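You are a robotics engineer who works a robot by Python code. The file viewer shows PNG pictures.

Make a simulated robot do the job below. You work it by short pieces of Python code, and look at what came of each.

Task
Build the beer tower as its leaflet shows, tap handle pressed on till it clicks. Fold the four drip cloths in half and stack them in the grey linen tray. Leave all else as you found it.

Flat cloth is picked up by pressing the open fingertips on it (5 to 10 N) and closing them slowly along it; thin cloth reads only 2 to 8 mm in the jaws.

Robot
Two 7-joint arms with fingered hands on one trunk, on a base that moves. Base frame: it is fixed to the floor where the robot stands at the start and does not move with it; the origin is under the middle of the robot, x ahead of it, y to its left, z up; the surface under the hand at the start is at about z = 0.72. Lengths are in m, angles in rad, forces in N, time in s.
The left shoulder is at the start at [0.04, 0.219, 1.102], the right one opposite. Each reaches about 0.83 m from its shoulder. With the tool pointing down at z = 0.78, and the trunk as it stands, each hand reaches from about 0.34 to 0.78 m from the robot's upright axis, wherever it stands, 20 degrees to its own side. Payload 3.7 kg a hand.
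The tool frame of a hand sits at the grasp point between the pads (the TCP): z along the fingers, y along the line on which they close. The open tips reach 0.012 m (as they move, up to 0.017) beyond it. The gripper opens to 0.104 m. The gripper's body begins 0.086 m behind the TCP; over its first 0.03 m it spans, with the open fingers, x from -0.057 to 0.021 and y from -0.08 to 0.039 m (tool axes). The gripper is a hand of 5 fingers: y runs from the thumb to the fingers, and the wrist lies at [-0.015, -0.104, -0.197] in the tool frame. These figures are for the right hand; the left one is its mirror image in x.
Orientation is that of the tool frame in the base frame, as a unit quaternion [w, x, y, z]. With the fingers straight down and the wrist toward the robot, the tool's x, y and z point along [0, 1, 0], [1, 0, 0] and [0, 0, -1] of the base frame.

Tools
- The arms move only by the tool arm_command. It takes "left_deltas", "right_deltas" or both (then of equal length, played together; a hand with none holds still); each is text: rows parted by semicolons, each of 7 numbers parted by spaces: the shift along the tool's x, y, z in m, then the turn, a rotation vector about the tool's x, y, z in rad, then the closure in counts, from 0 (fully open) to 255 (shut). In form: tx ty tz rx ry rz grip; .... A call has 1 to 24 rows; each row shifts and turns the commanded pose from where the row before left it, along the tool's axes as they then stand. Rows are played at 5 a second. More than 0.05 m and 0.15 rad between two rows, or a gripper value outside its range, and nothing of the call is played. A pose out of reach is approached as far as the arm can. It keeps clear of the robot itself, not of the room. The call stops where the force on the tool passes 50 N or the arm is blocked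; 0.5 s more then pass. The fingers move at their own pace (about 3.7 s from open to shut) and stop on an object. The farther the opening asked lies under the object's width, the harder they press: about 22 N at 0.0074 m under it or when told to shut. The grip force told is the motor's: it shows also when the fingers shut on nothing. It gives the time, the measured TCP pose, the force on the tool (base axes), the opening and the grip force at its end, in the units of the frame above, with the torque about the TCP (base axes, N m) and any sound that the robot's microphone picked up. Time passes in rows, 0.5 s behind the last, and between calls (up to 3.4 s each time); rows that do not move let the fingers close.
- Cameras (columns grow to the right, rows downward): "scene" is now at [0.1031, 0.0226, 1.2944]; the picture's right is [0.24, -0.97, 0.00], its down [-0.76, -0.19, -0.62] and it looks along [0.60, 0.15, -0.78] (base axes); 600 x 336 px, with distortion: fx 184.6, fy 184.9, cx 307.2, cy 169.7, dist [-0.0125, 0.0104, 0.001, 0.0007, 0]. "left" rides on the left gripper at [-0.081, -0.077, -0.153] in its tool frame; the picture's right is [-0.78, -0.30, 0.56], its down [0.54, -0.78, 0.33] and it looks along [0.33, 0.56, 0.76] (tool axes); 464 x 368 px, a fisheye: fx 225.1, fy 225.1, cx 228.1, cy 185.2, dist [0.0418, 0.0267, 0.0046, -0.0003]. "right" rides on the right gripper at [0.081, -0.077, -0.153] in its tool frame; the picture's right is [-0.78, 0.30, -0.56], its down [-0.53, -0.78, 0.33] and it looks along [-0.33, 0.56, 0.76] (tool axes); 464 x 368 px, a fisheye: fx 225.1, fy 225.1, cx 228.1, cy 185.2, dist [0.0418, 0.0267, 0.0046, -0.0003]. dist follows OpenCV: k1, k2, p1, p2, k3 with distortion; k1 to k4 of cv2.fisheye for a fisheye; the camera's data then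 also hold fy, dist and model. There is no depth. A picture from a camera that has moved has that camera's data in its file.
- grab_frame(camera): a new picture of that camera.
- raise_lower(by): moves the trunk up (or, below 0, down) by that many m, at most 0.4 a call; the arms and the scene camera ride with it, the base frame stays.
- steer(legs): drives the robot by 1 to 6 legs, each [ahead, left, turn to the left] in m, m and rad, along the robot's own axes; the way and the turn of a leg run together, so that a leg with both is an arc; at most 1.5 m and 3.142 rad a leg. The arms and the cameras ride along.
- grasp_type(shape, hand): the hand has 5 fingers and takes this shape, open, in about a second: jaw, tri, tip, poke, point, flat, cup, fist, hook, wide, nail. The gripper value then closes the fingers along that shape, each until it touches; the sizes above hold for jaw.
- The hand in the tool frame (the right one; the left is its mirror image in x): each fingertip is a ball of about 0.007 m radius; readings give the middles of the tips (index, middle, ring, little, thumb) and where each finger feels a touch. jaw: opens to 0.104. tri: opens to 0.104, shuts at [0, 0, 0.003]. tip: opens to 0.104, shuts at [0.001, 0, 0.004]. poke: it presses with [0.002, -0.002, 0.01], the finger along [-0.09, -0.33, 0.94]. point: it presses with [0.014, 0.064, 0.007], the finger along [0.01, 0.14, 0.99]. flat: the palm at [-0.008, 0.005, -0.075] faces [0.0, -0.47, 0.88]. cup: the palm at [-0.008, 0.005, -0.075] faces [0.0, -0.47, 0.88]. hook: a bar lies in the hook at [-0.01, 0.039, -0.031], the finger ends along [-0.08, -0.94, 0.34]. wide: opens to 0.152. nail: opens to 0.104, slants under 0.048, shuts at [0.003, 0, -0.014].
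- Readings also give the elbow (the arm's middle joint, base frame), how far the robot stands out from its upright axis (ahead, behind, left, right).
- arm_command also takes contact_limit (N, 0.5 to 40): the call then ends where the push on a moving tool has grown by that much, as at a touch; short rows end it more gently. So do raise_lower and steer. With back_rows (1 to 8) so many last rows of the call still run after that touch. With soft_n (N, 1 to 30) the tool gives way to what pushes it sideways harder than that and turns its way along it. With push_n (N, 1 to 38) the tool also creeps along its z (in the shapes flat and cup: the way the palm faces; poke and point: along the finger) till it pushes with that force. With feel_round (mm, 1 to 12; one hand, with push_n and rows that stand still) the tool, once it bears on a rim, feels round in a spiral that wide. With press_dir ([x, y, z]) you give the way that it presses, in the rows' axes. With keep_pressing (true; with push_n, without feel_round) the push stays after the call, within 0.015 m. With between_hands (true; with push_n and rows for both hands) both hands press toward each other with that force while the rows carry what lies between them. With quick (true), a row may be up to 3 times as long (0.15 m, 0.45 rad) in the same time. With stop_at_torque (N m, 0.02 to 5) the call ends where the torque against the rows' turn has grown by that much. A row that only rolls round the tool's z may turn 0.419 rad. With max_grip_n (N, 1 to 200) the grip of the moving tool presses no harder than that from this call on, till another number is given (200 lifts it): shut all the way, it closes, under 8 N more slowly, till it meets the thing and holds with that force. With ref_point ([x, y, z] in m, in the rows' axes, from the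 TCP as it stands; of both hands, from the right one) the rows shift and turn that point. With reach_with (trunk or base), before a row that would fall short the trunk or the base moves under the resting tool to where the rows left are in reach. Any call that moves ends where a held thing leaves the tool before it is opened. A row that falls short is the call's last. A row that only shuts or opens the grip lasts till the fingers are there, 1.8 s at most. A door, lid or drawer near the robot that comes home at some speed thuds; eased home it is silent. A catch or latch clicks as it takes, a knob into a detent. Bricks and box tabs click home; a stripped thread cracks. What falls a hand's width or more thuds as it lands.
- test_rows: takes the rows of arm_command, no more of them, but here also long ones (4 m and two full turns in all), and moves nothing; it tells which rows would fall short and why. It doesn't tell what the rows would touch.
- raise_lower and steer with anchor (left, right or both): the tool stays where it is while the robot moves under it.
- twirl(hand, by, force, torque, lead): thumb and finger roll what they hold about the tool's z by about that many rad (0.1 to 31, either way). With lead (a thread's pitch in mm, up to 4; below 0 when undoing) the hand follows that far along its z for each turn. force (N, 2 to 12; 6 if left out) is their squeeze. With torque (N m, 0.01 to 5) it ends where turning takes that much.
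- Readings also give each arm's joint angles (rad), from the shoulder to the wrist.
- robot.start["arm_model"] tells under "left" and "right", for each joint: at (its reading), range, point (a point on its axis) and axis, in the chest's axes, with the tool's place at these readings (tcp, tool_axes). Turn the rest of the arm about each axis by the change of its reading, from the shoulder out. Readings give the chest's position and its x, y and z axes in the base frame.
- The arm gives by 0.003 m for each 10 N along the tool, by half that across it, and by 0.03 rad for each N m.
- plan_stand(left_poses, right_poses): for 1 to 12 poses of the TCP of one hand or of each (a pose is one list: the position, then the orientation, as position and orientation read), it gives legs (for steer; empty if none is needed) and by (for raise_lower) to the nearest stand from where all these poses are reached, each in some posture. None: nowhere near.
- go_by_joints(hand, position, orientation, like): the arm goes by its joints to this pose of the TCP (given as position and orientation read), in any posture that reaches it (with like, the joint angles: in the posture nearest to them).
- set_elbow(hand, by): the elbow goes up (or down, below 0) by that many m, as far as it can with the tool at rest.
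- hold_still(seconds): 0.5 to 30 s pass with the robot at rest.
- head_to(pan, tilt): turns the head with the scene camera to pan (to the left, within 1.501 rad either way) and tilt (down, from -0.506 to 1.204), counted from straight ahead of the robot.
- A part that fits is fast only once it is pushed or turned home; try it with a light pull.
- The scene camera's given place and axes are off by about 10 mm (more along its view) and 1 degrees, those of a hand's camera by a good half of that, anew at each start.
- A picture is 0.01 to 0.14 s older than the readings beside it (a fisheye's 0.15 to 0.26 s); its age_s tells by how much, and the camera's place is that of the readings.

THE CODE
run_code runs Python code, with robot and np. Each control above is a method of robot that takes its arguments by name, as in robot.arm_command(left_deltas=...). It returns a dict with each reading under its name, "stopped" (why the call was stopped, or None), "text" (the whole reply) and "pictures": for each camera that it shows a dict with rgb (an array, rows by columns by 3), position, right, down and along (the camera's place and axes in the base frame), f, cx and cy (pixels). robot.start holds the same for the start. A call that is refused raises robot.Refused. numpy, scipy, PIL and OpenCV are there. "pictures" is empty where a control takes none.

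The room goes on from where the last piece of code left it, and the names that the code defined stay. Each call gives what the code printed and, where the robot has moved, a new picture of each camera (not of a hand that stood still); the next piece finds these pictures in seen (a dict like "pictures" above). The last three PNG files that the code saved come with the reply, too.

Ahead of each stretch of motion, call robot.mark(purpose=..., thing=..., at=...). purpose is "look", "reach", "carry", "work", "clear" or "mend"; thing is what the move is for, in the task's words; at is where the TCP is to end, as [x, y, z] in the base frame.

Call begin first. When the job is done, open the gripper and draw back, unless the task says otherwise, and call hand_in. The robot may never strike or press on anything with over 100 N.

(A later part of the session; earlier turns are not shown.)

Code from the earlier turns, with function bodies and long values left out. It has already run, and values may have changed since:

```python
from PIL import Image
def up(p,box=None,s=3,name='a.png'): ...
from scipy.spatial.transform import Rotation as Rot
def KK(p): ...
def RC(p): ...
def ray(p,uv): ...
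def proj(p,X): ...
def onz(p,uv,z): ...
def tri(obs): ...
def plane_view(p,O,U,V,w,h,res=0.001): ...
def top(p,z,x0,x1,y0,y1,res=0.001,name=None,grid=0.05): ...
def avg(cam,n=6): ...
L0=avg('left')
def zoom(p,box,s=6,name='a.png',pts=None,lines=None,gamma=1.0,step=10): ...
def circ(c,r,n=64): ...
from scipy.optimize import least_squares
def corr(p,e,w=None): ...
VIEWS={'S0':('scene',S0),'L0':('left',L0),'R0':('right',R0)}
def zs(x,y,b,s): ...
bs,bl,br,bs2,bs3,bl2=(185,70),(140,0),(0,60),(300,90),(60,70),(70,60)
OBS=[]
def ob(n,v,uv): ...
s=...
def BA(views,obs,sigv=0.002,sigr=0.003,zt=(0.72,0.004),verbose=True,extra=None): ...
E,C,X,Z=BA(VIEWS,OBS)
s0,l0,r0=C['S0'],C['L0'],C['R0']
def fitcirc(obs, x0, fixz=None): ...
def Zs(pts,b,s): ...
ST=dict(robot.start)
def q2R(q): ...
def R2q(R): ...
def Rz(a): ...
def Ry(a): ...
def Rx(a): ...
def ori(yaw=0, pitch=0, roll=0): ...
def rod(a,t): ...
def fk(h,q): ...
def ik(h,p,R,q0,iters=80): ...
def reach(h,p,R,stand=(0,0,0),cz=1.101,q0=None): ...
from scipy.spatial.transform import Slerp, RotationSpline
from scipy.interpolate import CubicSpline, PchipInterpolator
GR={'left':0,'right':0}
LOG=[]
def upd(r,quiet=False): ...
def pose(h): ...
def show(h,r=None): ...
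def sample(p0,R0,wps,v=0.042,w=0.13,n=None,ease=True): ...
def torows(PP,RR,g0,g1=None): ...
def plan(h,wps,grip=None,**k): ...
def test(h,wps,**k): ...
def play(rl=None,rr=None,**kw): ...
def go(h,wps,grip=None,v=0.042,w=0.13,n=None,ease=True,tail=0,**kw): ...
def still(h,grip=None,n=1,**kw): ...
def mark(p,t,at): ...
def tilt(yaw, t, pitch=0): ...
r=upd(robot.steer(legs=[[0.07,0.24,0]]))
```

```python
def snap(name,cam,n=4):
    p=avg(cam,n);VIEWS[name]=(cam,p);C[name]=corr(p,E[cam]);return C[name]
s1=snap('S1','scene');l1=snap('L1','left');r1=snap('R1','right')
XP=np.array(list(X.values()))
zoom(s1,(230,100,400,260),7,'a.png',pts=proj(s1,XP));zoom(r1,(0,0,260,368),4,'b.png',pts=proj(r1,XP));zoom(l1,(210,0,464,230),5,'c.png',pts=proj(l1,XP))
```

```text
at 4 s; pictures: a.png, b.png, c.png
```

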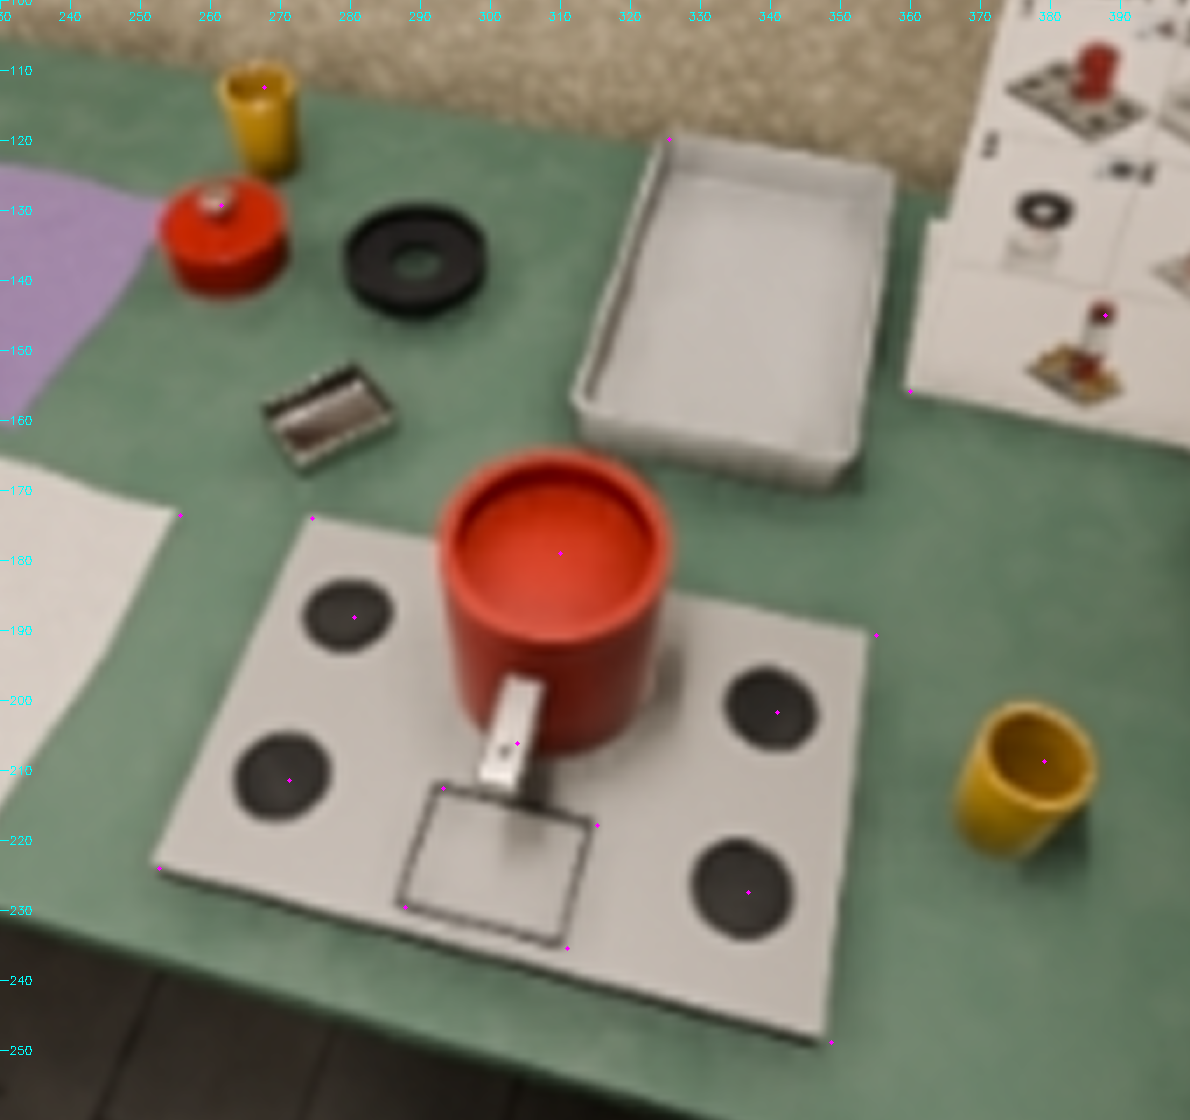

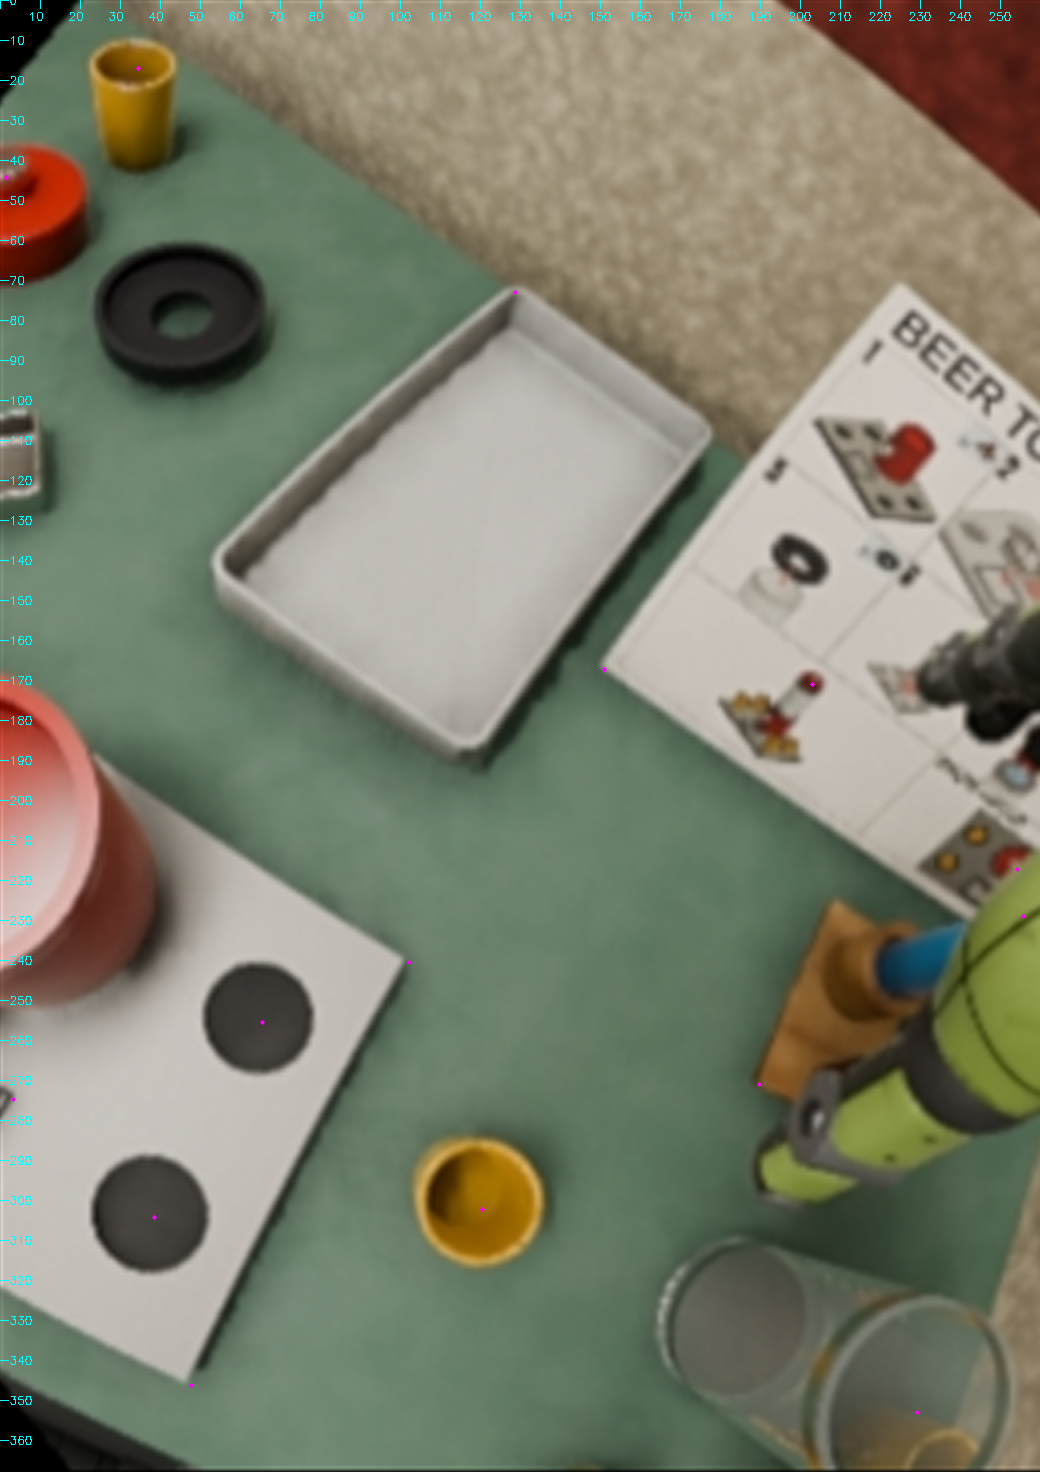

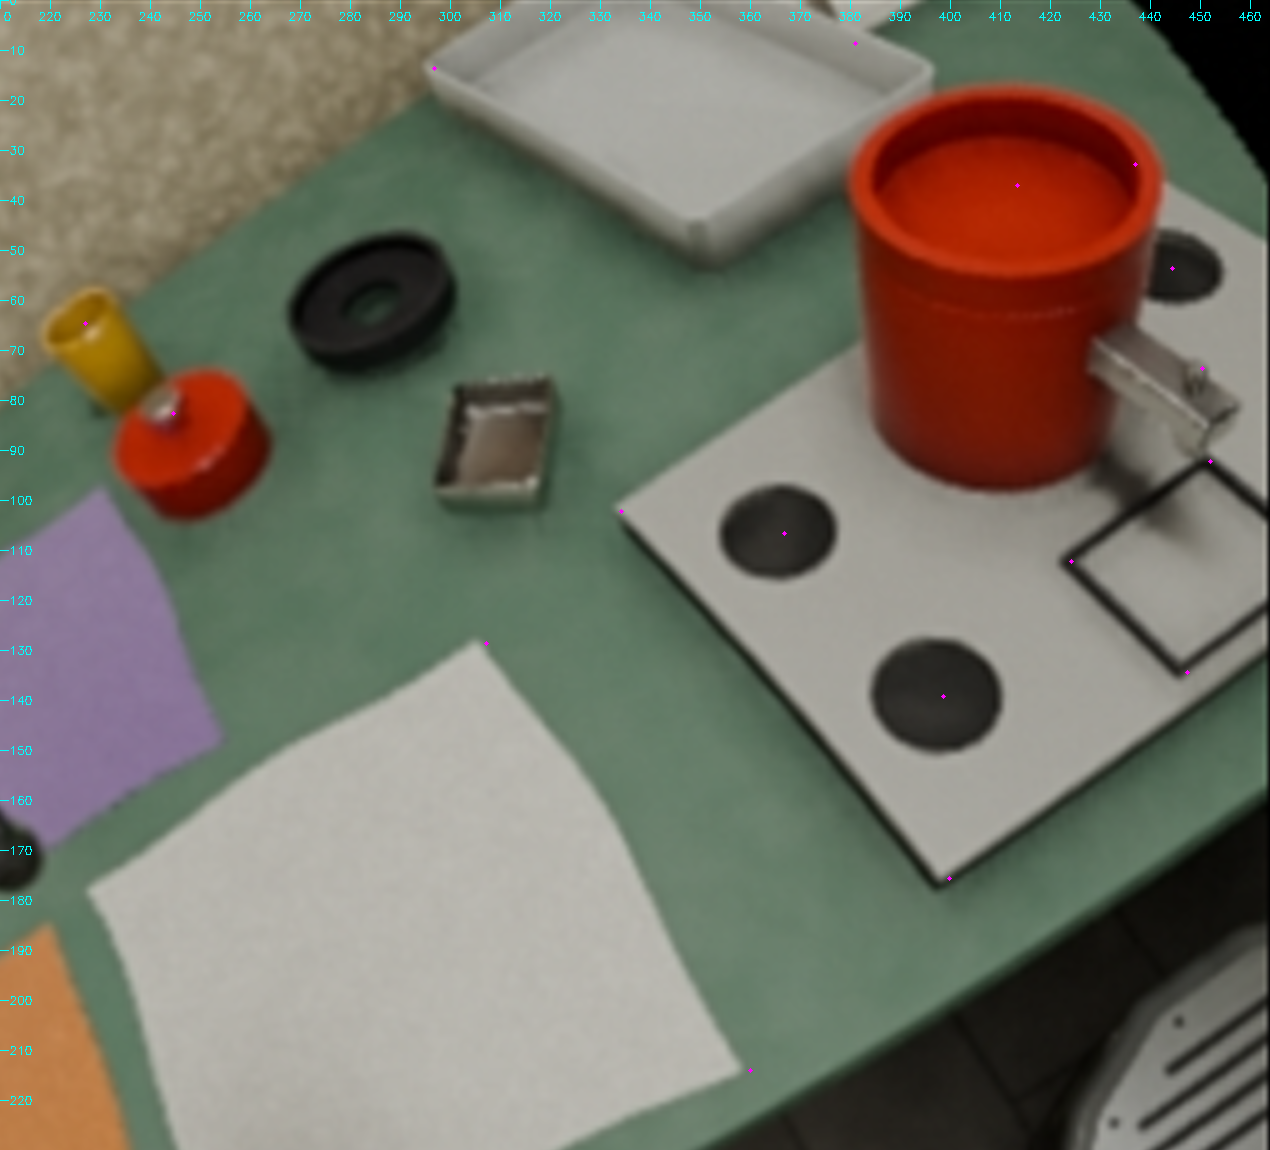

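```python
STAND={'S0':0,'L0':0,'R0':0,'S1':1,'L1':1,'R1':1};CUR=1
def coaster(p,c,z=0.74):
    res=0.0005;O=np.array([c[0]+.036,c[1]+.036,z])
    im=plane_view(p,O,[0,-1,0],[-1,0,0],.072,.072,res).astype(float).mean(2)
    from scipy import ndimage as ni
    lo=np.median(im[52:92,52:92]);hi=np.median(np.r_[im[0],im[-1],im[:,0],im[:,-1]])
    lab,n=ni.label(im<(lo+hi)/2);m=lab==lab[72,72];v,u=ni.center_of_mass(m)
    return proj(p,O+[-v*res,-u*res,0])[0],np.sqrt(m.sum()/np.pi)*res
def addco(v,names):
    global OBS
    for n in names:
        uv,rad=coaster(C[v],X['B_c_'+n],Z[1]);OBS=[o for o in OBS if not(o[0]=='B_c_'+n and o[1]==v)];ob('B_c_'+n,v,uv);print(v,n,uv,round(rad,4))
for v,ns in dict(S0='fl nl fr nr',L0='fl nl fr nr',S1='fl nl fr nr',L1='fl nl',R1='fr nr').items(): addco(v,ns.split())
def obs(v,b,s,**k):
    for n,q in k.items(): ob(n,v,zs(*q,b,s))
obs('S1',(230,100),7,B_fl=(305,514),B_fr=(871,630),B_nr=(825,1038),B_nl=(151,860),F_fl=(436,785),F_fr=(591,821),F_nr=(562,943),F_nl=(398,903),T_w_fr=(176,511),T_leafBL=(906,389),cupA=(1039,756),lidk=(216,200),cupD=(258,83),trayFL=(662,134),leafTop=(1102,313),d1=(262,408),d2=(355,364),d3=(396,412),d4=(300,464),collar=(415,256),baseTop=(554,545))
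obs('R1',(0,0),4,B_fr=(407,960),B_nr=(188,1384),T_leafBL=(600,666),cupA=(479,1201),cupD=(133,64),trayFL=(516,286),leafTop=(810,684),standNL=(755,1082),collar=(180,304))
obs('L1',(210,0),5,B_fl=(613,506),B_nl=(940,878),F_fl=(1066,561),F_fr=(1207,459),F_nl=(1180,671),T_w_fr=(479,638),T_w_nr=(747,1071),lidk=(162,402),cupD=(78,318),trayFL=(425,66),d1=(436,491),d2=(455,381),d3=(552,377),d4=(540,491),collar=(372,290),baseTop=(1006,180))
obs('L0',bl,5,d1=(298,579),d2=(337,465),d3=(418,457),d4=(380,580))
obs('S0',bs,8,d1=(303,441),d2=(414,393))
OBS=[o for o in OBS if o[0] not in('pin',)]
def BA(views=None,obs=None,sigv=0.0015,sigr=0.003,verbose=None,only=None):
    global E,X,Z
    views=views or VIEWS;obs=obs or OBS
    cnt={}
    for n,v,uv in obs:
        if v in views: cnt[n]=cnt.get(n,0)+1
    names=[n for n in cnt if cnt[n]>1]
    obs=[o for o in obs if o[0] in names and o[1] in views]
    X0=np.array([tri([(C[v],uv) for m,v,uv in obs if m==n])[0] for n in names])
    cams=['scene','left','right'];vs=[v for v in views if any(o[1]==v for o in obs)];nv=len(vs);ns=CUR+1
    def un(x):
        E={c:x[6*i:6*i+6] for i,c in enumerate(cams)};W={v:x[18+6*i:24+6*i] for i,v in enumerate(vs)};k=18+6*nv
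        return E,W,x[k:k+3],x[k+3:k+3+3*ns].reshape(-1,3),x[k+3+3*ns:].reshape(-1,3)
    def cam(v,E,W,Sd):
        q=corr(views[v][1],E[views[v][0]],W.get(v,np.zeros(6)));s=Sd[STAND[v]];R=Rz(np.degrees(s[2]))
        q['position']=R@q['position']+[s[0],s[1],0]
        for k in('right','down','along'): q[k]=R@q[k]
        return q
    byv={v:([names.index(n) for n,vv,uv in obs if vv==v],np.array([uv for n,vv,uv in obs if vv==v]),np.array([[0.2 if n.startswith('B_c') else 0.45] for n,vv,uv in obs if vv==v])) for v in vs}
    def f(x):
        E,W,Z,Sd,X=un(x);r=[]
        for v in vs: r+=list(((proj(cam(v,E,W,Sd),X[byv[v][0]])-byv[v][1])/byv[v][2]).ravel())
        for c in cams: r+=list(E[c]/(np.array([.006,.006,.01,.01,.01,.01])*(1 if c=='scene' else 0.6)))
        for v in vs: r+=list(W[v]/np.array([sigv]*3+[sigr]*3)*(3 if views[v][0]=='scene' else 1))
        for i in range(ns): r+=list(Sd[i]/(1e-5 if i==CUR else 0.005))
        for i,n in enumerate(names):
            if n.startswith('T_'): r.append((X[i,2]-Z[0])/0.001)
            if n.startswith('B_'): r.append((X[i,2]-Z[1])/0.0005)
            if n.startswith('F_'): r.append((X[i,2]-Z[2])/0.0005)
        r.append((Z[0]-ZT[0])/ZT[1]);r.append((Z[1]-.73)/.05);r.append((Z[2]-.73)/.05)
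        for c,pt,uv,Rc,pc in TIPS: r+=list((proj(corr(dict(L0,position=pc,right=Rc[:,0],down=Rc[:,1],along=Rc[:,2]),E[c]),pt)[0]-uv)/1.0)
        return np.array(r)
    x0=np.r_[np.concatenate([E[c] for c in cams]),np.zeros(6*nv),Z,np.zeros(3*ns),X0.ravel()]
    s=least_squares(f,x0,loss='soft_l1',f_scale=2,x_scale=0.01,max_nfev=25)
    E,W,Z,Sd,XX=un(s.x);X=dict(zip(names,XX))
    for v in views: C[v]=cam(v,E,W,Sd)
    print('Z',Z,'stands',Sd);[print(c,E[c]) for c in cams]
    for v in vs:
        if STAND[v]==CUR: print(v,W[v])
    for n in names:
        if only is None or any(n.startswith(o) for o in only): print(n,X[n],[(v,round(float(np.linalg.norm(proj(C[v],X[n])[0]-uv)),1)) for m,v,uv in obs if m==n])
    return W
ZT=(0.72,0.004);TIPS=[]
W=BA()
def sph(c,r,p):
    d=c-p['position'];d/=np.linalg.norm(d);a=np.cross(d,[0,0,1.]);a/=np.linalg.norm(a);b=np.cross(d,a);t=np.linspace(0,2*np.pi,40)
    return c+r*(np.outer(np.cos(t),a)+np.outer(np.sin(t),b))
def tips(h):
    p,R=pose(h);return p+np.array(ST[h+'_fingertips'])@R.T
l1h=corr(VIEWS['L1'][1],E['left']);r1h=corr(VIEWS['R1'][1],E['right'])
zoom(l1h,(150,140,280,320),6,'a.png',lines=[sph(t,.007,l1h) for t in tips('left')],gamma=.5)
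zoom(r1h,(170,140,300,320),6,'b.png',lines=[sph(t,.007,r1h) for t in tips('right')],gamma=.5)
```

```text
S0 fl [228.8306 150.1923] 0.0263
S0 nl [214.9758 169.8402] 0.0268
S0 fr [286.4292 161.3839] 0.0266
S0 nr [277.1448 183.358 ] 0.0268
L0 fl [251.9786 122.5062] 0.0272
L0 nl [272.6748 157.3144] 0.0273
L0 fr [346.6092  56.2372] 0.027
L0 nr [382.0537  82.7175] 0.0272
S1 fl [279.6355 187.7714] 0.0269
S1 nl [270.2435 210.7615] 0.0269
S1 fr [340.0525 201.1424] 0.0266
S1 nr [335.947  226.8185] 0.027
L1 fl [365.5117 106.1717] 0.0274
L1 nl [397.1775 138.7368] 0.0274
R1 fr [ 64.5375 254.2873] 0.0276
R1 nr [ 37.3961 303.4331] 0.0278
Z [0.7211 0.739  0.7427] stands [[ 0.0006  0.0016  0.0009]
 [-0.     -0.     -0.    ]]
scene [ 0.0023  0.0018 -0.0118 -0.0038 -0.0023  0.006 ]
left [ 0.0007  0.0017  0.0029 -0.0018  0.0007  0.0039]
right [ 0.0003 -0.0019  0.0026 -0.0031  0.0004 -0.0038]
S1 [-0.     -0.0001 -0.     -0.0002  0.     -0.0001]
L1 [ 0.0002  0.0001 -0.0008 -0.0002  0.0013  0.0012]
R1 [-0.0002  0.0004  0.0003 -0.0005 -0.0002 -0.0005]
B_fl [0.6127 0.5285 0.739 ] [('S0', 0.1), ('L0', 0.2), ('S1', 0.3), ('L1', 0.3)]
B_fr [0.6107 0.1693 0.739 ] [('S0', 0.4), ('L0', 0.1), ('R0', 0.1), ('S1', 0.3), ('R1', 0.3)]
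B_nr [0.3716 0.1705 0.7388] [('S0', 0.5), ('L0', 0.6), ('S1', 0.1), ('R1', 0.3)]
B_nl [0.3739 0.5278 0.7388] [('S0', 0.6), ('L0', 0.6), ('S1', 0.5), ('L1', 0.2)]
F_fl [0.4521 0.3927 0.7427] [('S0', 0.3), ('L0', 0.1), ('S1', 0.1), ('L1', 0.2)]
F_fr [0.4518 0.3055 0.7428] [('S0', 0.4), ('L0', 0.3), ('S1', 0.1), ('L1', 0.2)]
F_nr [0.384  0.3061 0.7426] [('S0', 0.3), ('L0', 0.2), ('S1', 0.2)]
F_nl [0.3844 0.3928 0.7427] [('S0', 0.4), ('L0', 0.3), ('S1', 0.1), ('L1', 0.1)]
T_w_fr [0.606  0.6214 0.7211] [('S0', 0.2), ('L0', 0.4), ('S1', 0.2), ('L1', 0.3)]
T_leafBL [0.8323 0.1611 0.7211] [('S0', 0.3), ('L0', 0.0), ('R0', 0.2), ('S1', 0.2), ('R1', 0.1)]
cupA [0.5182 0.0878 0.7965] [('S0', 0.2), ('L0', 0.2), ('R0', 0.4), ('S1', 0.3), ('R1', 0.7)]
lidk [0.8495 0.683  0.7752] [('S0', 0.3), ('L0', 0.7), ('S1', 0.1), ('L1', 1.0)]
cupD [0.9651 0.6918 0.7961] [('S0', 0.3), ('L0', 0.4), ('S1', 0.4), ('R1', 0.2), ('L1', 0.1)]
trayFL [1.0277 0.3745 0.7595] [('S0', 0.3), ('L0', 0.3), ('S1', 0.3), ('R1', 0.1), ('L1', 0.1)]
baseTop [0.5408 0.3481 0.8619] [('S0', 0.4), ('L0', 0.5), ('S1', 0.3), ('L1', 0.2)]
T_w_nr [0.3557 0.6333 0.7212] [('S0', 0.3), ('L0', 0.3), ('L1', 0.3)]
T_w_nl [0.3682 0.883  0.7211] [('S0', 0.2), ('L0', 0.2)]
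T_o_nr [0.3619 0.9105 0.7211] [('S0', 0.1), ('L0', 0.1)]
cupB [ 0.3746 -0.0436  0.7925] [('S0', 0.2), ('R0', 0.1)]
cupC [ 0.4573 -0.2149  0.7922] [('S0', 0.3), ('R0', 0.1)]
tubeTop [ 0.506  -0.0922  0.9087] [('S0', 0.6), ('R0', 0.2)]
coreTop [ 0.7411 -0.0876  0.9091] [('S0', 0.2), ('R0', 0.1)]
standNL [ 0.6448 -0.0461  0.724 ] [('S0', 0.3), ('R0', 0.3), ('R1', 0.3)]
leafRed [ 0.8459 -0.1463  0.7758] [('S0', 0.0), ('R0', 0.0)]
leafY1 [ 0.8435 -0.1822  0.7787] [('S0', 0.0), ('R0', 0.0)]
leafY2 [ 0.8334 -0.1835  0.7462] [('S0', 0.0), ('R0', 0.0)]
leafTop [0.8665 0.0471 0.7897] [('S0', 0.1), ('R0', 0.1), ('S1', 0.0), ('R1', 0.1)]
B_c_fl [0.5477 0.4783 0.7391] [('S0', 0.1), ('L0', 0.1), ('S1', 0.1), ('L1', 0.0)]
B_c_nl [0.4384 0.4786 0.739 ] [('S0', 0.0), ('L0', 0.0), ('S1', 0.0), ('L1', 0.0)]
B_c_fr [0.546  0.2206 0.739 ] [('S0', 0.1), ('L0', 0.1), ('S1', 0.1), ('R1', 0.0)]
B_c_nr [0.4367 0.2211 0.7391] [('S0', 0.1), ('L0', 0.1), ('S1', 0.0), ('R1', 0.0)]
d1 [0.6911 0.5904 0.7399] [('S1', 0.1), ('L1', 0.6), ('L0', 0.5), ('S0', 0.3)]
d2 [0.7435 0.5401 0.7471] [('S1', 0.7), ('L1', 0.3), ('L0', 0.6), ('S0', 0.2)]
d3 [0.7094 0.4987 0.7406] [('S1', 0.2), ('L1', 0.1), ('L0', 0.2)]
d4 [0.6517 0.5491 0.7356] [('S1', 0.3), ('L1', 0.1), ('L0', 0.2)]
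collar [0.8604 0.5324 0.745 ] [('S1', 0.4), ('R1', 0.4), ('L1', 0.3)]
at 4 s; pictures: a.png, b.png
```

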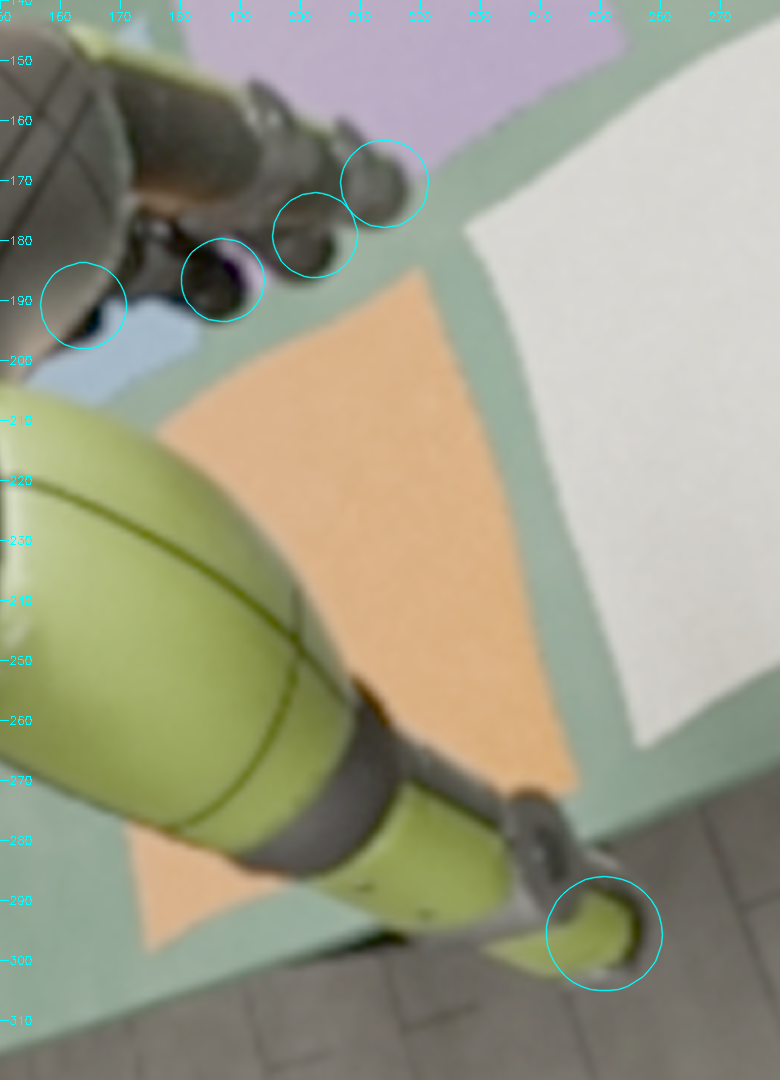

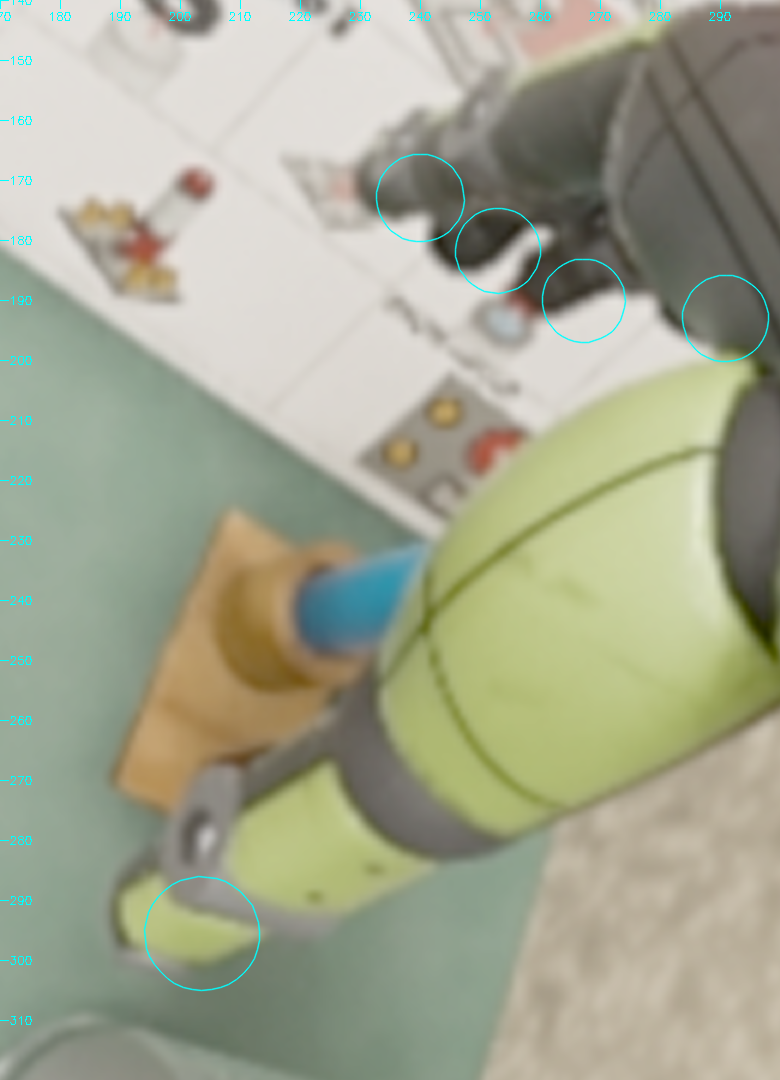

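```python
for h,v,uvs in [('left','L1',{0:(212.8,172.2),1:(200.5,181.5),2:(185.8,187.8),4:(250,295.5)}),('right','R1',{0:(234.8,171.2),1:(247.2,180.3),2:(261.8,186.5),4:(195.5,293.5)})]:
    T=tips(h);p=VIEWS[v][1]
    for i,uv in uvs.items(): TIPS.append((h,T[i],np.array(uv),RC(p),p['position']))
W=BA(only=['B_','F_','d','cup','tube'])
for h,pt,uv,Rc,pc in TIPS: print(h,proj(corr(dict(L0,position=pc,right=Rc[:,0],down=Rc[:,1],along=Rc[:,2]),E[h]),pt)[0]-uv)
dc=np.array([0.699,0.5445,0.74])
test('left',[((0.56,0.60,0.93),tilt(-25,12)),(dc+[-.04,0.02,0.085],tilt(-40,25))])
```

```text
Z [0.7204 0.7384 0.7422] stands [[-0.0003  0.0004  0.0009]
 [ 0.     -0.     -0.    ]]
scene [ 0.0053  0.0017 -0.0155 -0.0047 -0.0004  0.0071]
left [ 0.0014  0.0005  0.0012 -0.0007  0.0028  0.0056]
right [ 0.0057 -0.0003  0.0033 -0.005   0.0011 -0.0035]
S1 [-0.     -0.0001 -0.     -0.0002 -0.     -0.0001]
L1 [ 0.0003  0.0001 -0.0008 -0.0003  0.001   0.0015]
R1 [-0.0003  0.0005  0.0004 -0.0002 -0.0001 -0.0007]
B_fl [0.6136 0.5247 0.7384] [('S0', 0.1), ('L0', 0.3), ('S1', 0.3), ('L1', 0.3)]
B_fr [0.611  0.1637 0.7384] [('S0', 0.4), ('L0', 0.1), ('R0', 0.1), ('S1', 0.3), ('R1', 0.3)]
B_nr [0.3707 0.1654 0.7382] [('S0', 0.5), ('L0', 0.6), ('S1', 0.1), ('R1', 0.3)]
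B_nl [0.3737 0.5245 0.7382] [('S0', 0.6), ('L0', 0.6), ('S1', 0.5), ('L1', 0.2)]
F_fl [0.452  0.3886 0.7422] [('S0', 0.3), ('L0', 0.1), ('S1', 0.1), ('L1', 0.2)]
F_fr [0.4515 0.301  0.7423] [('S0', 0.4), ('L0', 0.3), ('S1', 0.1), ('L1', 0.2)]
F_nr [0.3835 0.3018 0.7421] [('S0', 0.3), ('L0', 0.2), ('S1', 0.2)]
F_nl [0.384  0.3888 0.7422] [('S0', 0.4), ('L0', 0.3), ('S1', 0.1), ('L1', 0.1)]
cupA [0.518  0.0821 0.7963] [('S0', 0.1), ('L0', 0.2), ('R0', 0.4), ('S1', 0.3), ('R1', 0.8)]
cupD [0.968  0.688  0.7953] [('S0', 0.3), ('L0', 0.4), ('S1', 0.4), ('R1', 0.2), ('L1', 0.1)]
cupB [ 0.3734 -0.0499  0.7925] [('S0', 0.2), ('R0', 0.1)]
cupC [ 0.4563 -0.2223  0.7922] [('S0', 0.2), ('R0', 0.1)]
tubeTop [ 0.5056 -0.0989  0.9092] [('S0', 0.6), ('R0', 0.2)]
B_c_fl [0.5481 0.4744 0.7385] [('S0', 0.1), ('L0', 0.1), ('S1', 0.1), ('L1', 0.0)]
B_c_nl [0.4384 0.475  0.7384] [('S0', 0.0), ('L0', 0.0), ('S1', 0.0), ('L1', 0.0)]
B_c_fr [0.5462 0.2154 0.7384] [('S0', 0.1), ('L0', 0.1), ('S1', 0.1), ('R1', 0.0)]
B_c_nr [0.4362 0.2161 0.7385] [('S0', 0.1), ('L0', 0.1), ('S1', 0.0), ('R1', 0.0)]
d1 [0.6925 0.5867 0.7392] [('S1', 0.1), ('L1', 0.6), ('L0', 0.5), ('S0', 0.3)]
d2 [0.745  0.5361 0.7464] [('S1', 0.7), ('L1', 0.3), ('L0', 0.6), ('S0', 0.2)]
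d3 [0.7106 0.4946 0.7399] [('S1', 0.2), ('L1', 0.1), ('L0', 0.2)]
d4 [0.6527 0.5453 0.7348] [('S1', 0.4), ('L1', 0.1), ('L0', 0.2)]
left [ 0.0373 -0.0758]
left [ 0.8867 -0.8812]
left [0.3785 0.2607]
left [-0.8844  0.5289]
right [-0.5829 -0.3859]
right [ 0.2013 -0.6175]
right [0.0992 1.5656]
right [ 0.5423 -0.1465]
13 every row is in reach
left fingertips at the last pose, as now bent (base frame): [[0.7, 0.522, 0.822], [0.711, 0.533, 0.828], [0.72, 0.543, 0.839], [0.722, 0.549, 0.862], [0.613, 0.601, 0.825]]
at 4 s; pictures: scene
```

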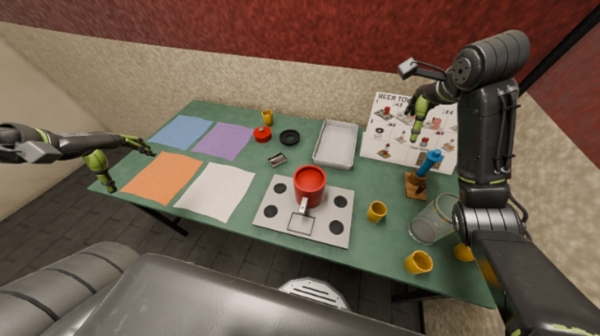

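```python
dc=np.array([0.700,0.541,0.735])
Rd=tilt(-41,30)
mark('reach','drip tray',dc)
r=go('left',[((0.55,0.63,0.93),tilt(-22,14)),(dc+[-.012,0.0,0.065],Rd)])
l2=snap('L2','left');STAND['L2']=1
zoom(l2,(170,120,330,320),5,'a.png',pts=proj(l2,[X['d%d'%i] for i in(1,2,3,4)]),gamma=.7)
top(l2,0.739,0.63,0.77,0.47,0.61,0.0002,'b.png',grid=0.02)
```

```text
left p [0.6883 0.5396 0.8011] F [-0.8, 0.2, -0.9] T [-0.03, -0.17, 0.01] open 0.1037 gf 0.0 elbow [0.2722, 0.6331, 0.99] q [0.593, 0.613, -0.637, 1.36, 0.567, -0.812, -0.449] t 8.2
    left joints allow a turn about the tool's z of: [1.396, -2.618]
at 9 s; pictures: scene, left, a.png, b.png
```

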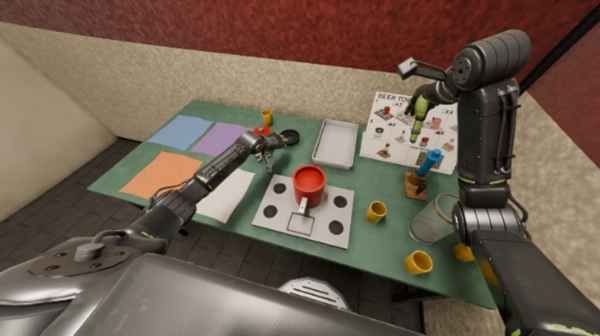

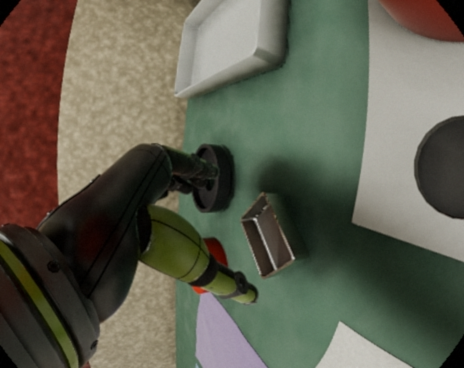

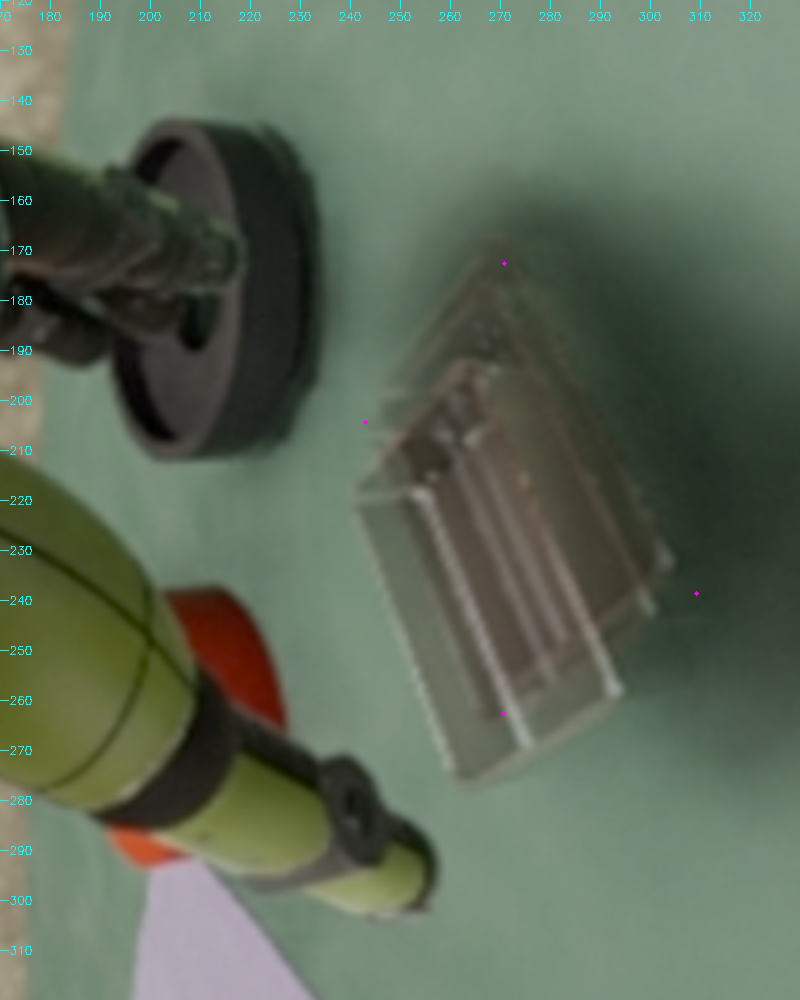

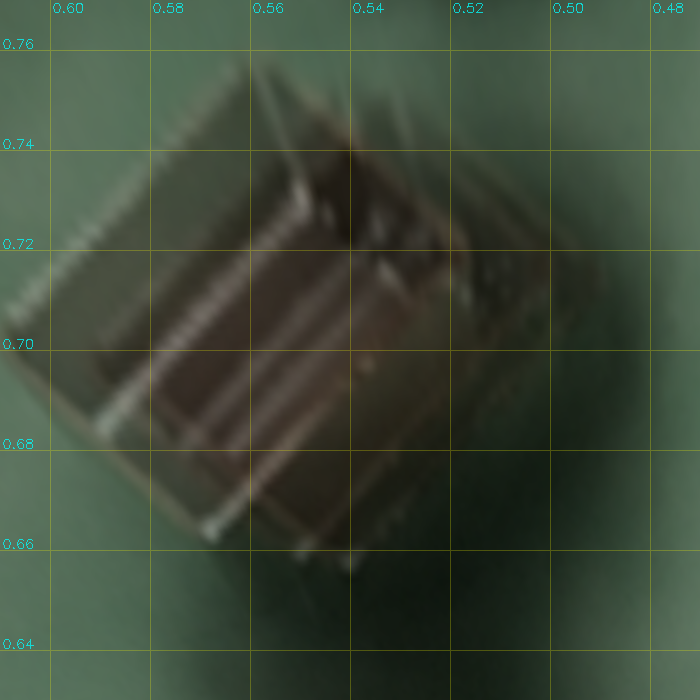

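```python
fr=[LOG[-1]['pictures']['left']]+[robot.grab_frame(camera='left')['pictures']['left'] for i in range(3)]
ims=[zoom(corr(f,E['left']),(190,130,380,330),3,None,pts=proj(corr(f,E['left']),[X['d%d'%i] for i in(1,2,3,4)]+[X['B_fl'],X['T_w_fr']]),gamma=.7) for f in fr]
Image.fromarray(np.vstack([np.hstack(ims[:2]),np.hstack(ims[2:])])).save('a.png')
print([(f['age_s'],f['position']) for f in fr])
s=avg('scene',1);zoom(s,(220,110,330,200),9,'b.png',pts=proj(corr(s,E['scene']),[X['d%d'%i] for i in(1,2,3,4)]))
print(LOG[-1]['text'])
```

```text
Traceback (most recent call last):
  File "code16", line 2, in <module>
    fr=[LOG[-1]['pictures']['left']]+[robot.grab_frame(camera='left')['pictures']['left'] for i in range(3)]
        ~~~~~~~~~~~~~~~~~~~^^^^^^^^
KeyError: 'left'
at 9 s; pictures: none, as the robot has not moved
```

```python
fr=[seen['left']]+[robot.grab_frame(camera='left')['pictures']['left'] for i in range(3)]
ims=[zoom(corr(f,E['left']),(190,130,380,330),3,None,pts=proj(corr(f,E['left']),[X['d%d'%i] for i in(1,2,3,4)]+[X['B_fl'],X['T_w_fr']]),gamma=.7) for f in fr]
Image.fromarray(np.vstack([np.hstack(ims[:2]),np.hstack(ims[2:])])).save('a.png')
print([(f['age_s'],f['position']) for f in fr])
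s=avg('scene',1);zoom(s,(220,110,330,200),9,'b.png',pts=proj(corr(s,E['scene']),[X['d%d'%i] for i in(1,2,3,4)]))
print(LOG[-1]['text'])
```

```text
[(0.196, array([0.5345, 0.4791, 0.8917])), (0.196, array([0.5345, 0.4791, 0.8917])), (0.196, array([0.5345, 0.4791, 0.8917])), (0.196, array([0.5345, 0.4791, 0.8917]))]
time_s: 8.2
left_position: [0.6883, 0.5396, 0.8011]
left_orientation: [-0.109, 0.88, 0.398, 0.236]
left_force: [-0.8, 0.2, -0.9]
left_torque: [-0.03, -0.17, 0.01]
left_opening: 0.1037
left_gripper_force: 0.0
left_shape: jaw
left_fingertips: [[-0.0055, 0.0583, 0.0027], [0.0104, 0.0595, 0.004], [0.0281, 0.0605, 0.0002], [0.0428, 0.0572, -0.019], [0.0003, -0.0592, 0.0014]]
left_joint angles: [0.593, 0.613, -0.637, 1.36, 0.567, -0.812, -0.449]
left_elbow: [0.2722, 0.6331, 0.99]
right_position: [0.6214, 0.0844, 1.0932]
right_orientation: [-0.003, 0.707, 0.708, -0.001]
right_force: [0.0, 0.0, 0.2]
right_torque: [0.0, 0.02, 0.0]
right_opening: 0.1037
right_gripper_force: 0.0
right_shape: jaw
right_fingertips: [[0.006, 0.0574, 0.003], [-0.0109, 0.0586, 0.0035], [-0.028, 0.0584, 0.0004], [-0.0426, 0.0568, -0.019], [0.0, -0.0577, 0.0019]]
right_joint angles: [1.025, 0.246, -0.386, 1.773, 0.401, -2.019, 0.471]
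right_elbow: [0.3841, -0.0481, 1.056]
left joints allow a turn about the tool's z of: [1.396, -2.618]
trunk travel left (down, up): [-0.439, 0.033]
robot x, y, heading: [0.0695, 0.2388, 0.004]
stands out: [0.69, 0.32, 0.47, 0.36]
chest position: [0.0734, 0.2412, 1.2011]
chest axes: [[1.0, 0.0017, -0.0029], [-0.0017, 1.0, -0.0006], [0.0029, 0.0006, 1.0]]
head pan, tilt: [0.246, 0.901]
at 9 s; pictures: a.png, b.png
```

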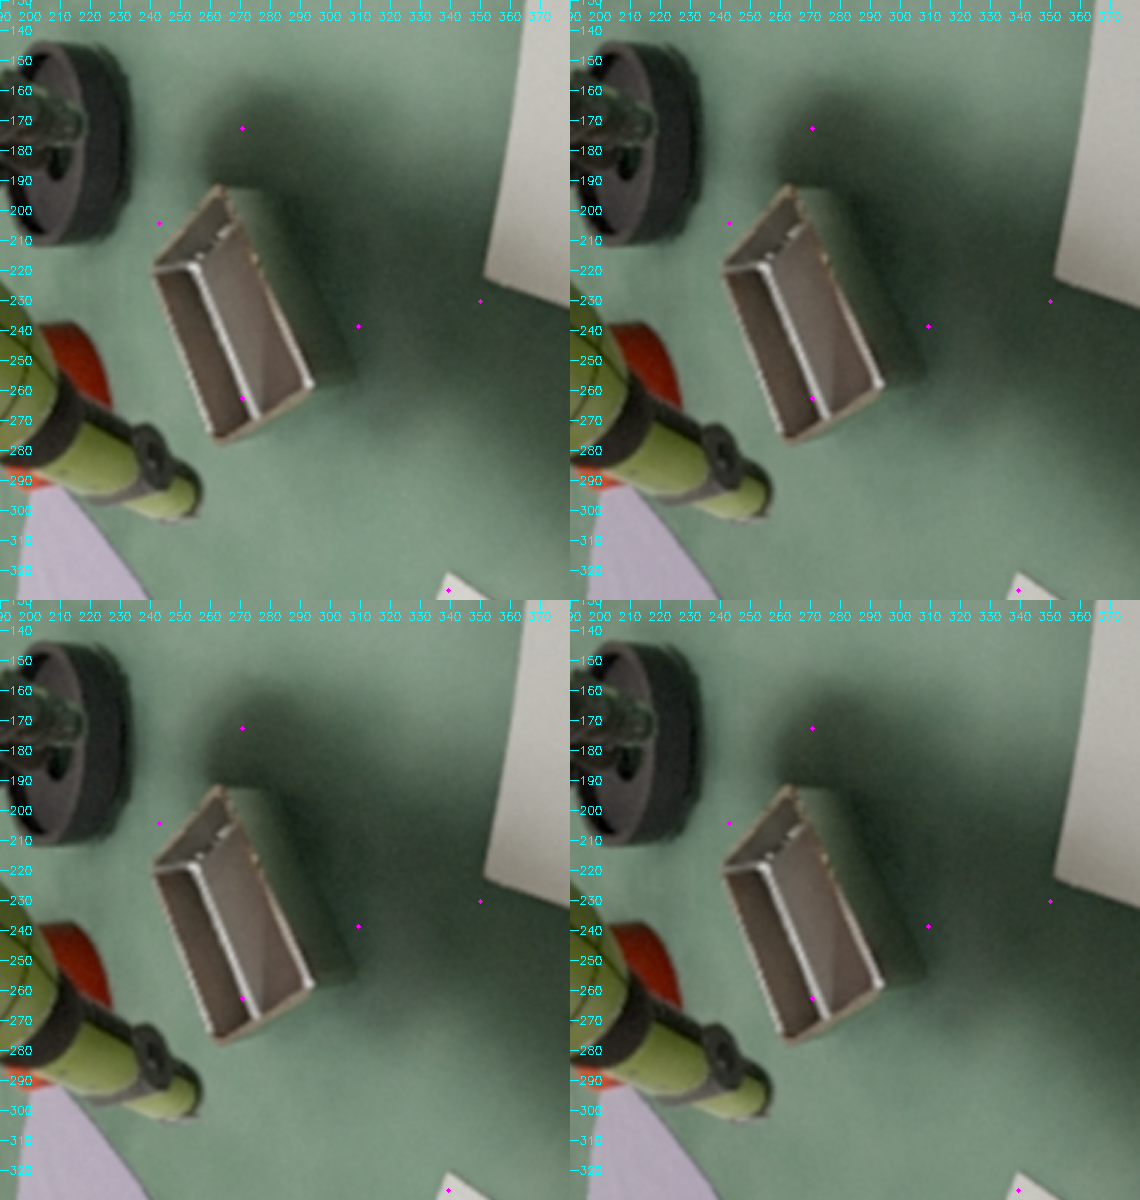

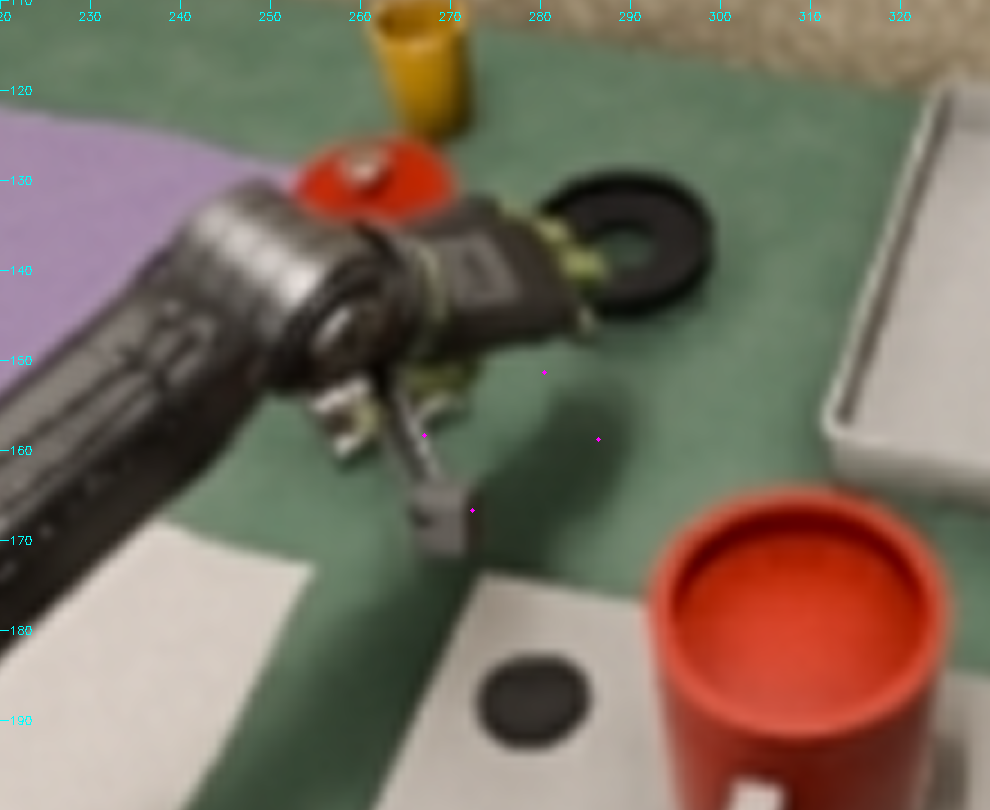

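```python
l2=snap('L2','left');s2=snap('S2','scene');STAND['S2']=1
cs=np.array([(263.3,191),(240.7,218.3),(262,277.5),(295,258.3)])
Q=onz(l2,cs,0.739);print(Q,Q.mean(0),[np.linalg.norm(Q[i]-Q[(i+1)%4]) for i in range(4)])
print(onz(l2,(351.5,222),.7385),X['B_fl'],onz(l2,(339,320.5),.7205),X['T_w_fr'])
zoom(s2,(240,130,300,180),16,'a.png',lines=[Q[[0,1,2,3,0]]],gamma=.7)
zoom(l2,(150,0,464,368),3,'b.png',pts=proj(l2,np.array(list(X.values()))),gamma=.7)
```

```text
[[0.7203 0.5156 0.739 ]
 [0.7576 0.5573 0.739 ]
 [0.7019 0.6103 0.739 ]
 [0.6611 0.5674 0.739 ]] [0.7102 0.5627 0.739 ] [np.float64(0.05590728278808666), np.float64(0.07684047279989098), np.float64(0.05914082906920375), np.float64(0.07861872829681173)]
[0.6138 0.5183 0.7385] [0.6136 0.5247 0.7384] [0.6092 0.6122 0.7205] [0.6069 0.618  0.7204]
at 9 s; pictures: a.png, b.png
```

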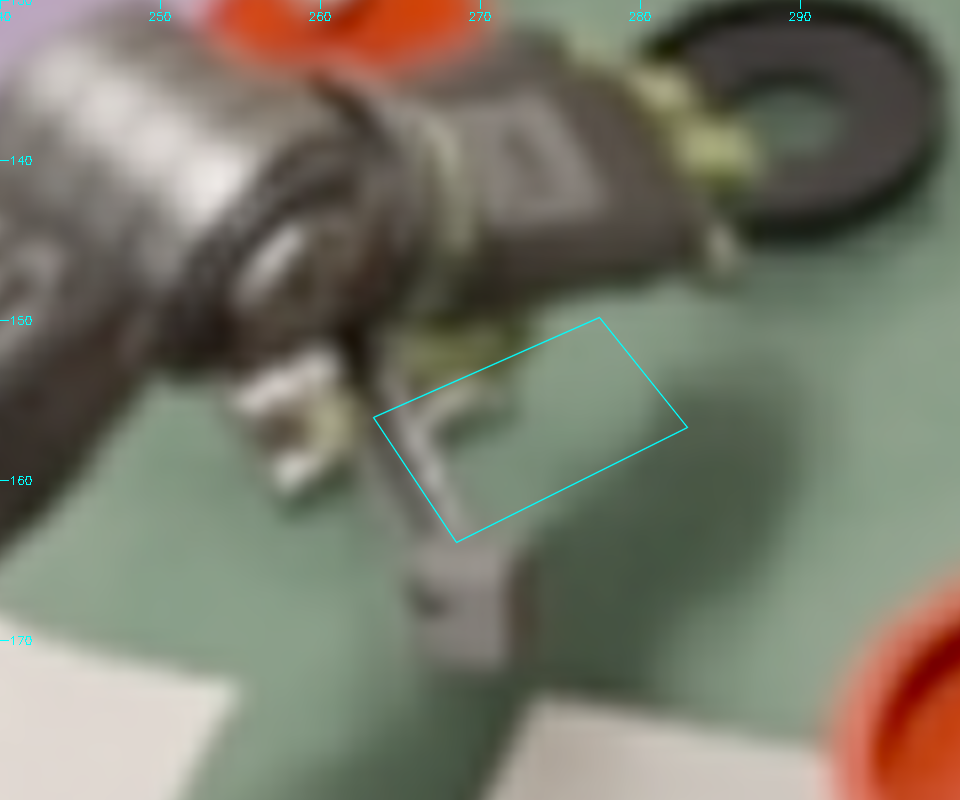

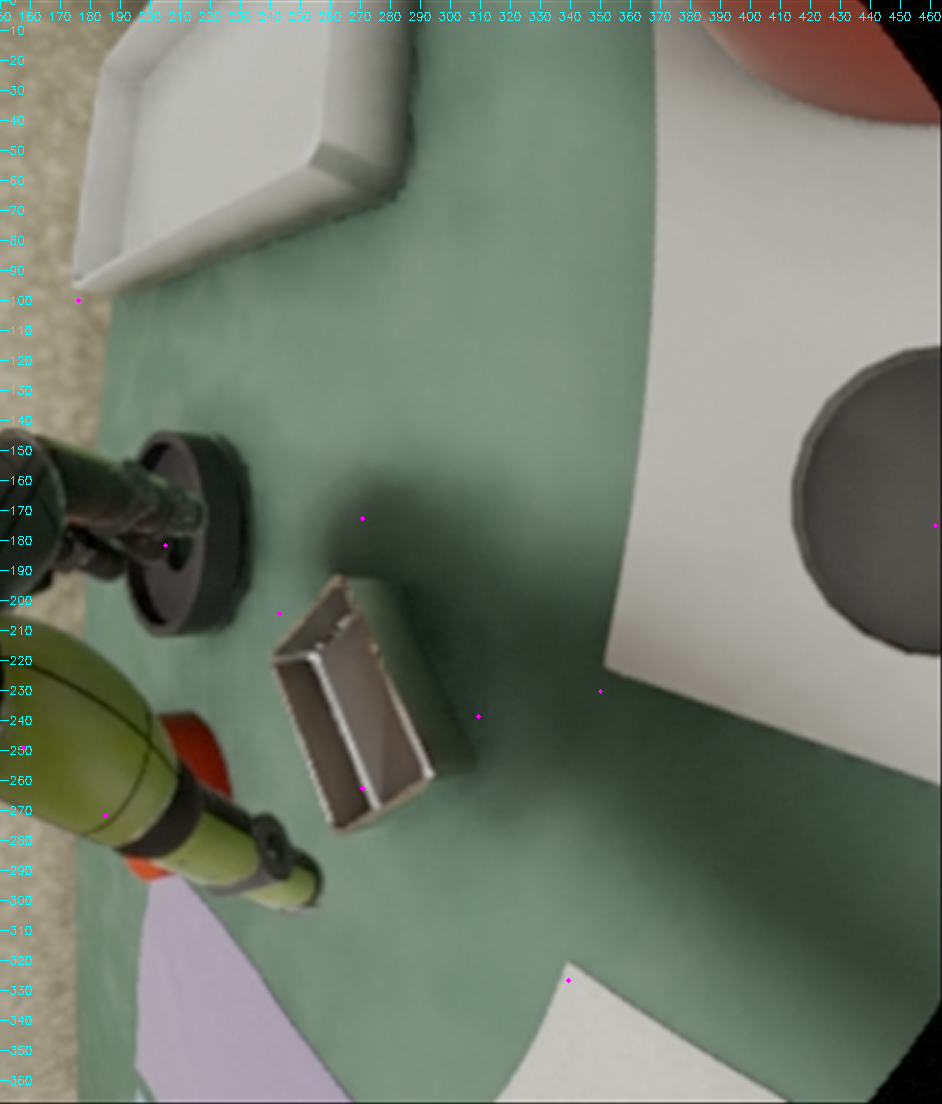

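```python
r=upd(robot.hold_still(seconds=0.8));print(r['time_s'])
l2=snap('L2','left',2);s2=snap('S2','scene',2)
zoom(s2,(220,120,300,190),12,'a.png',gamma=.7)
zoom(l2,(180,150,380,368),4,'b.png',gamma=.7)
```

```text
9.4
at 9 s; pictures: scene, a.png, b.png
```

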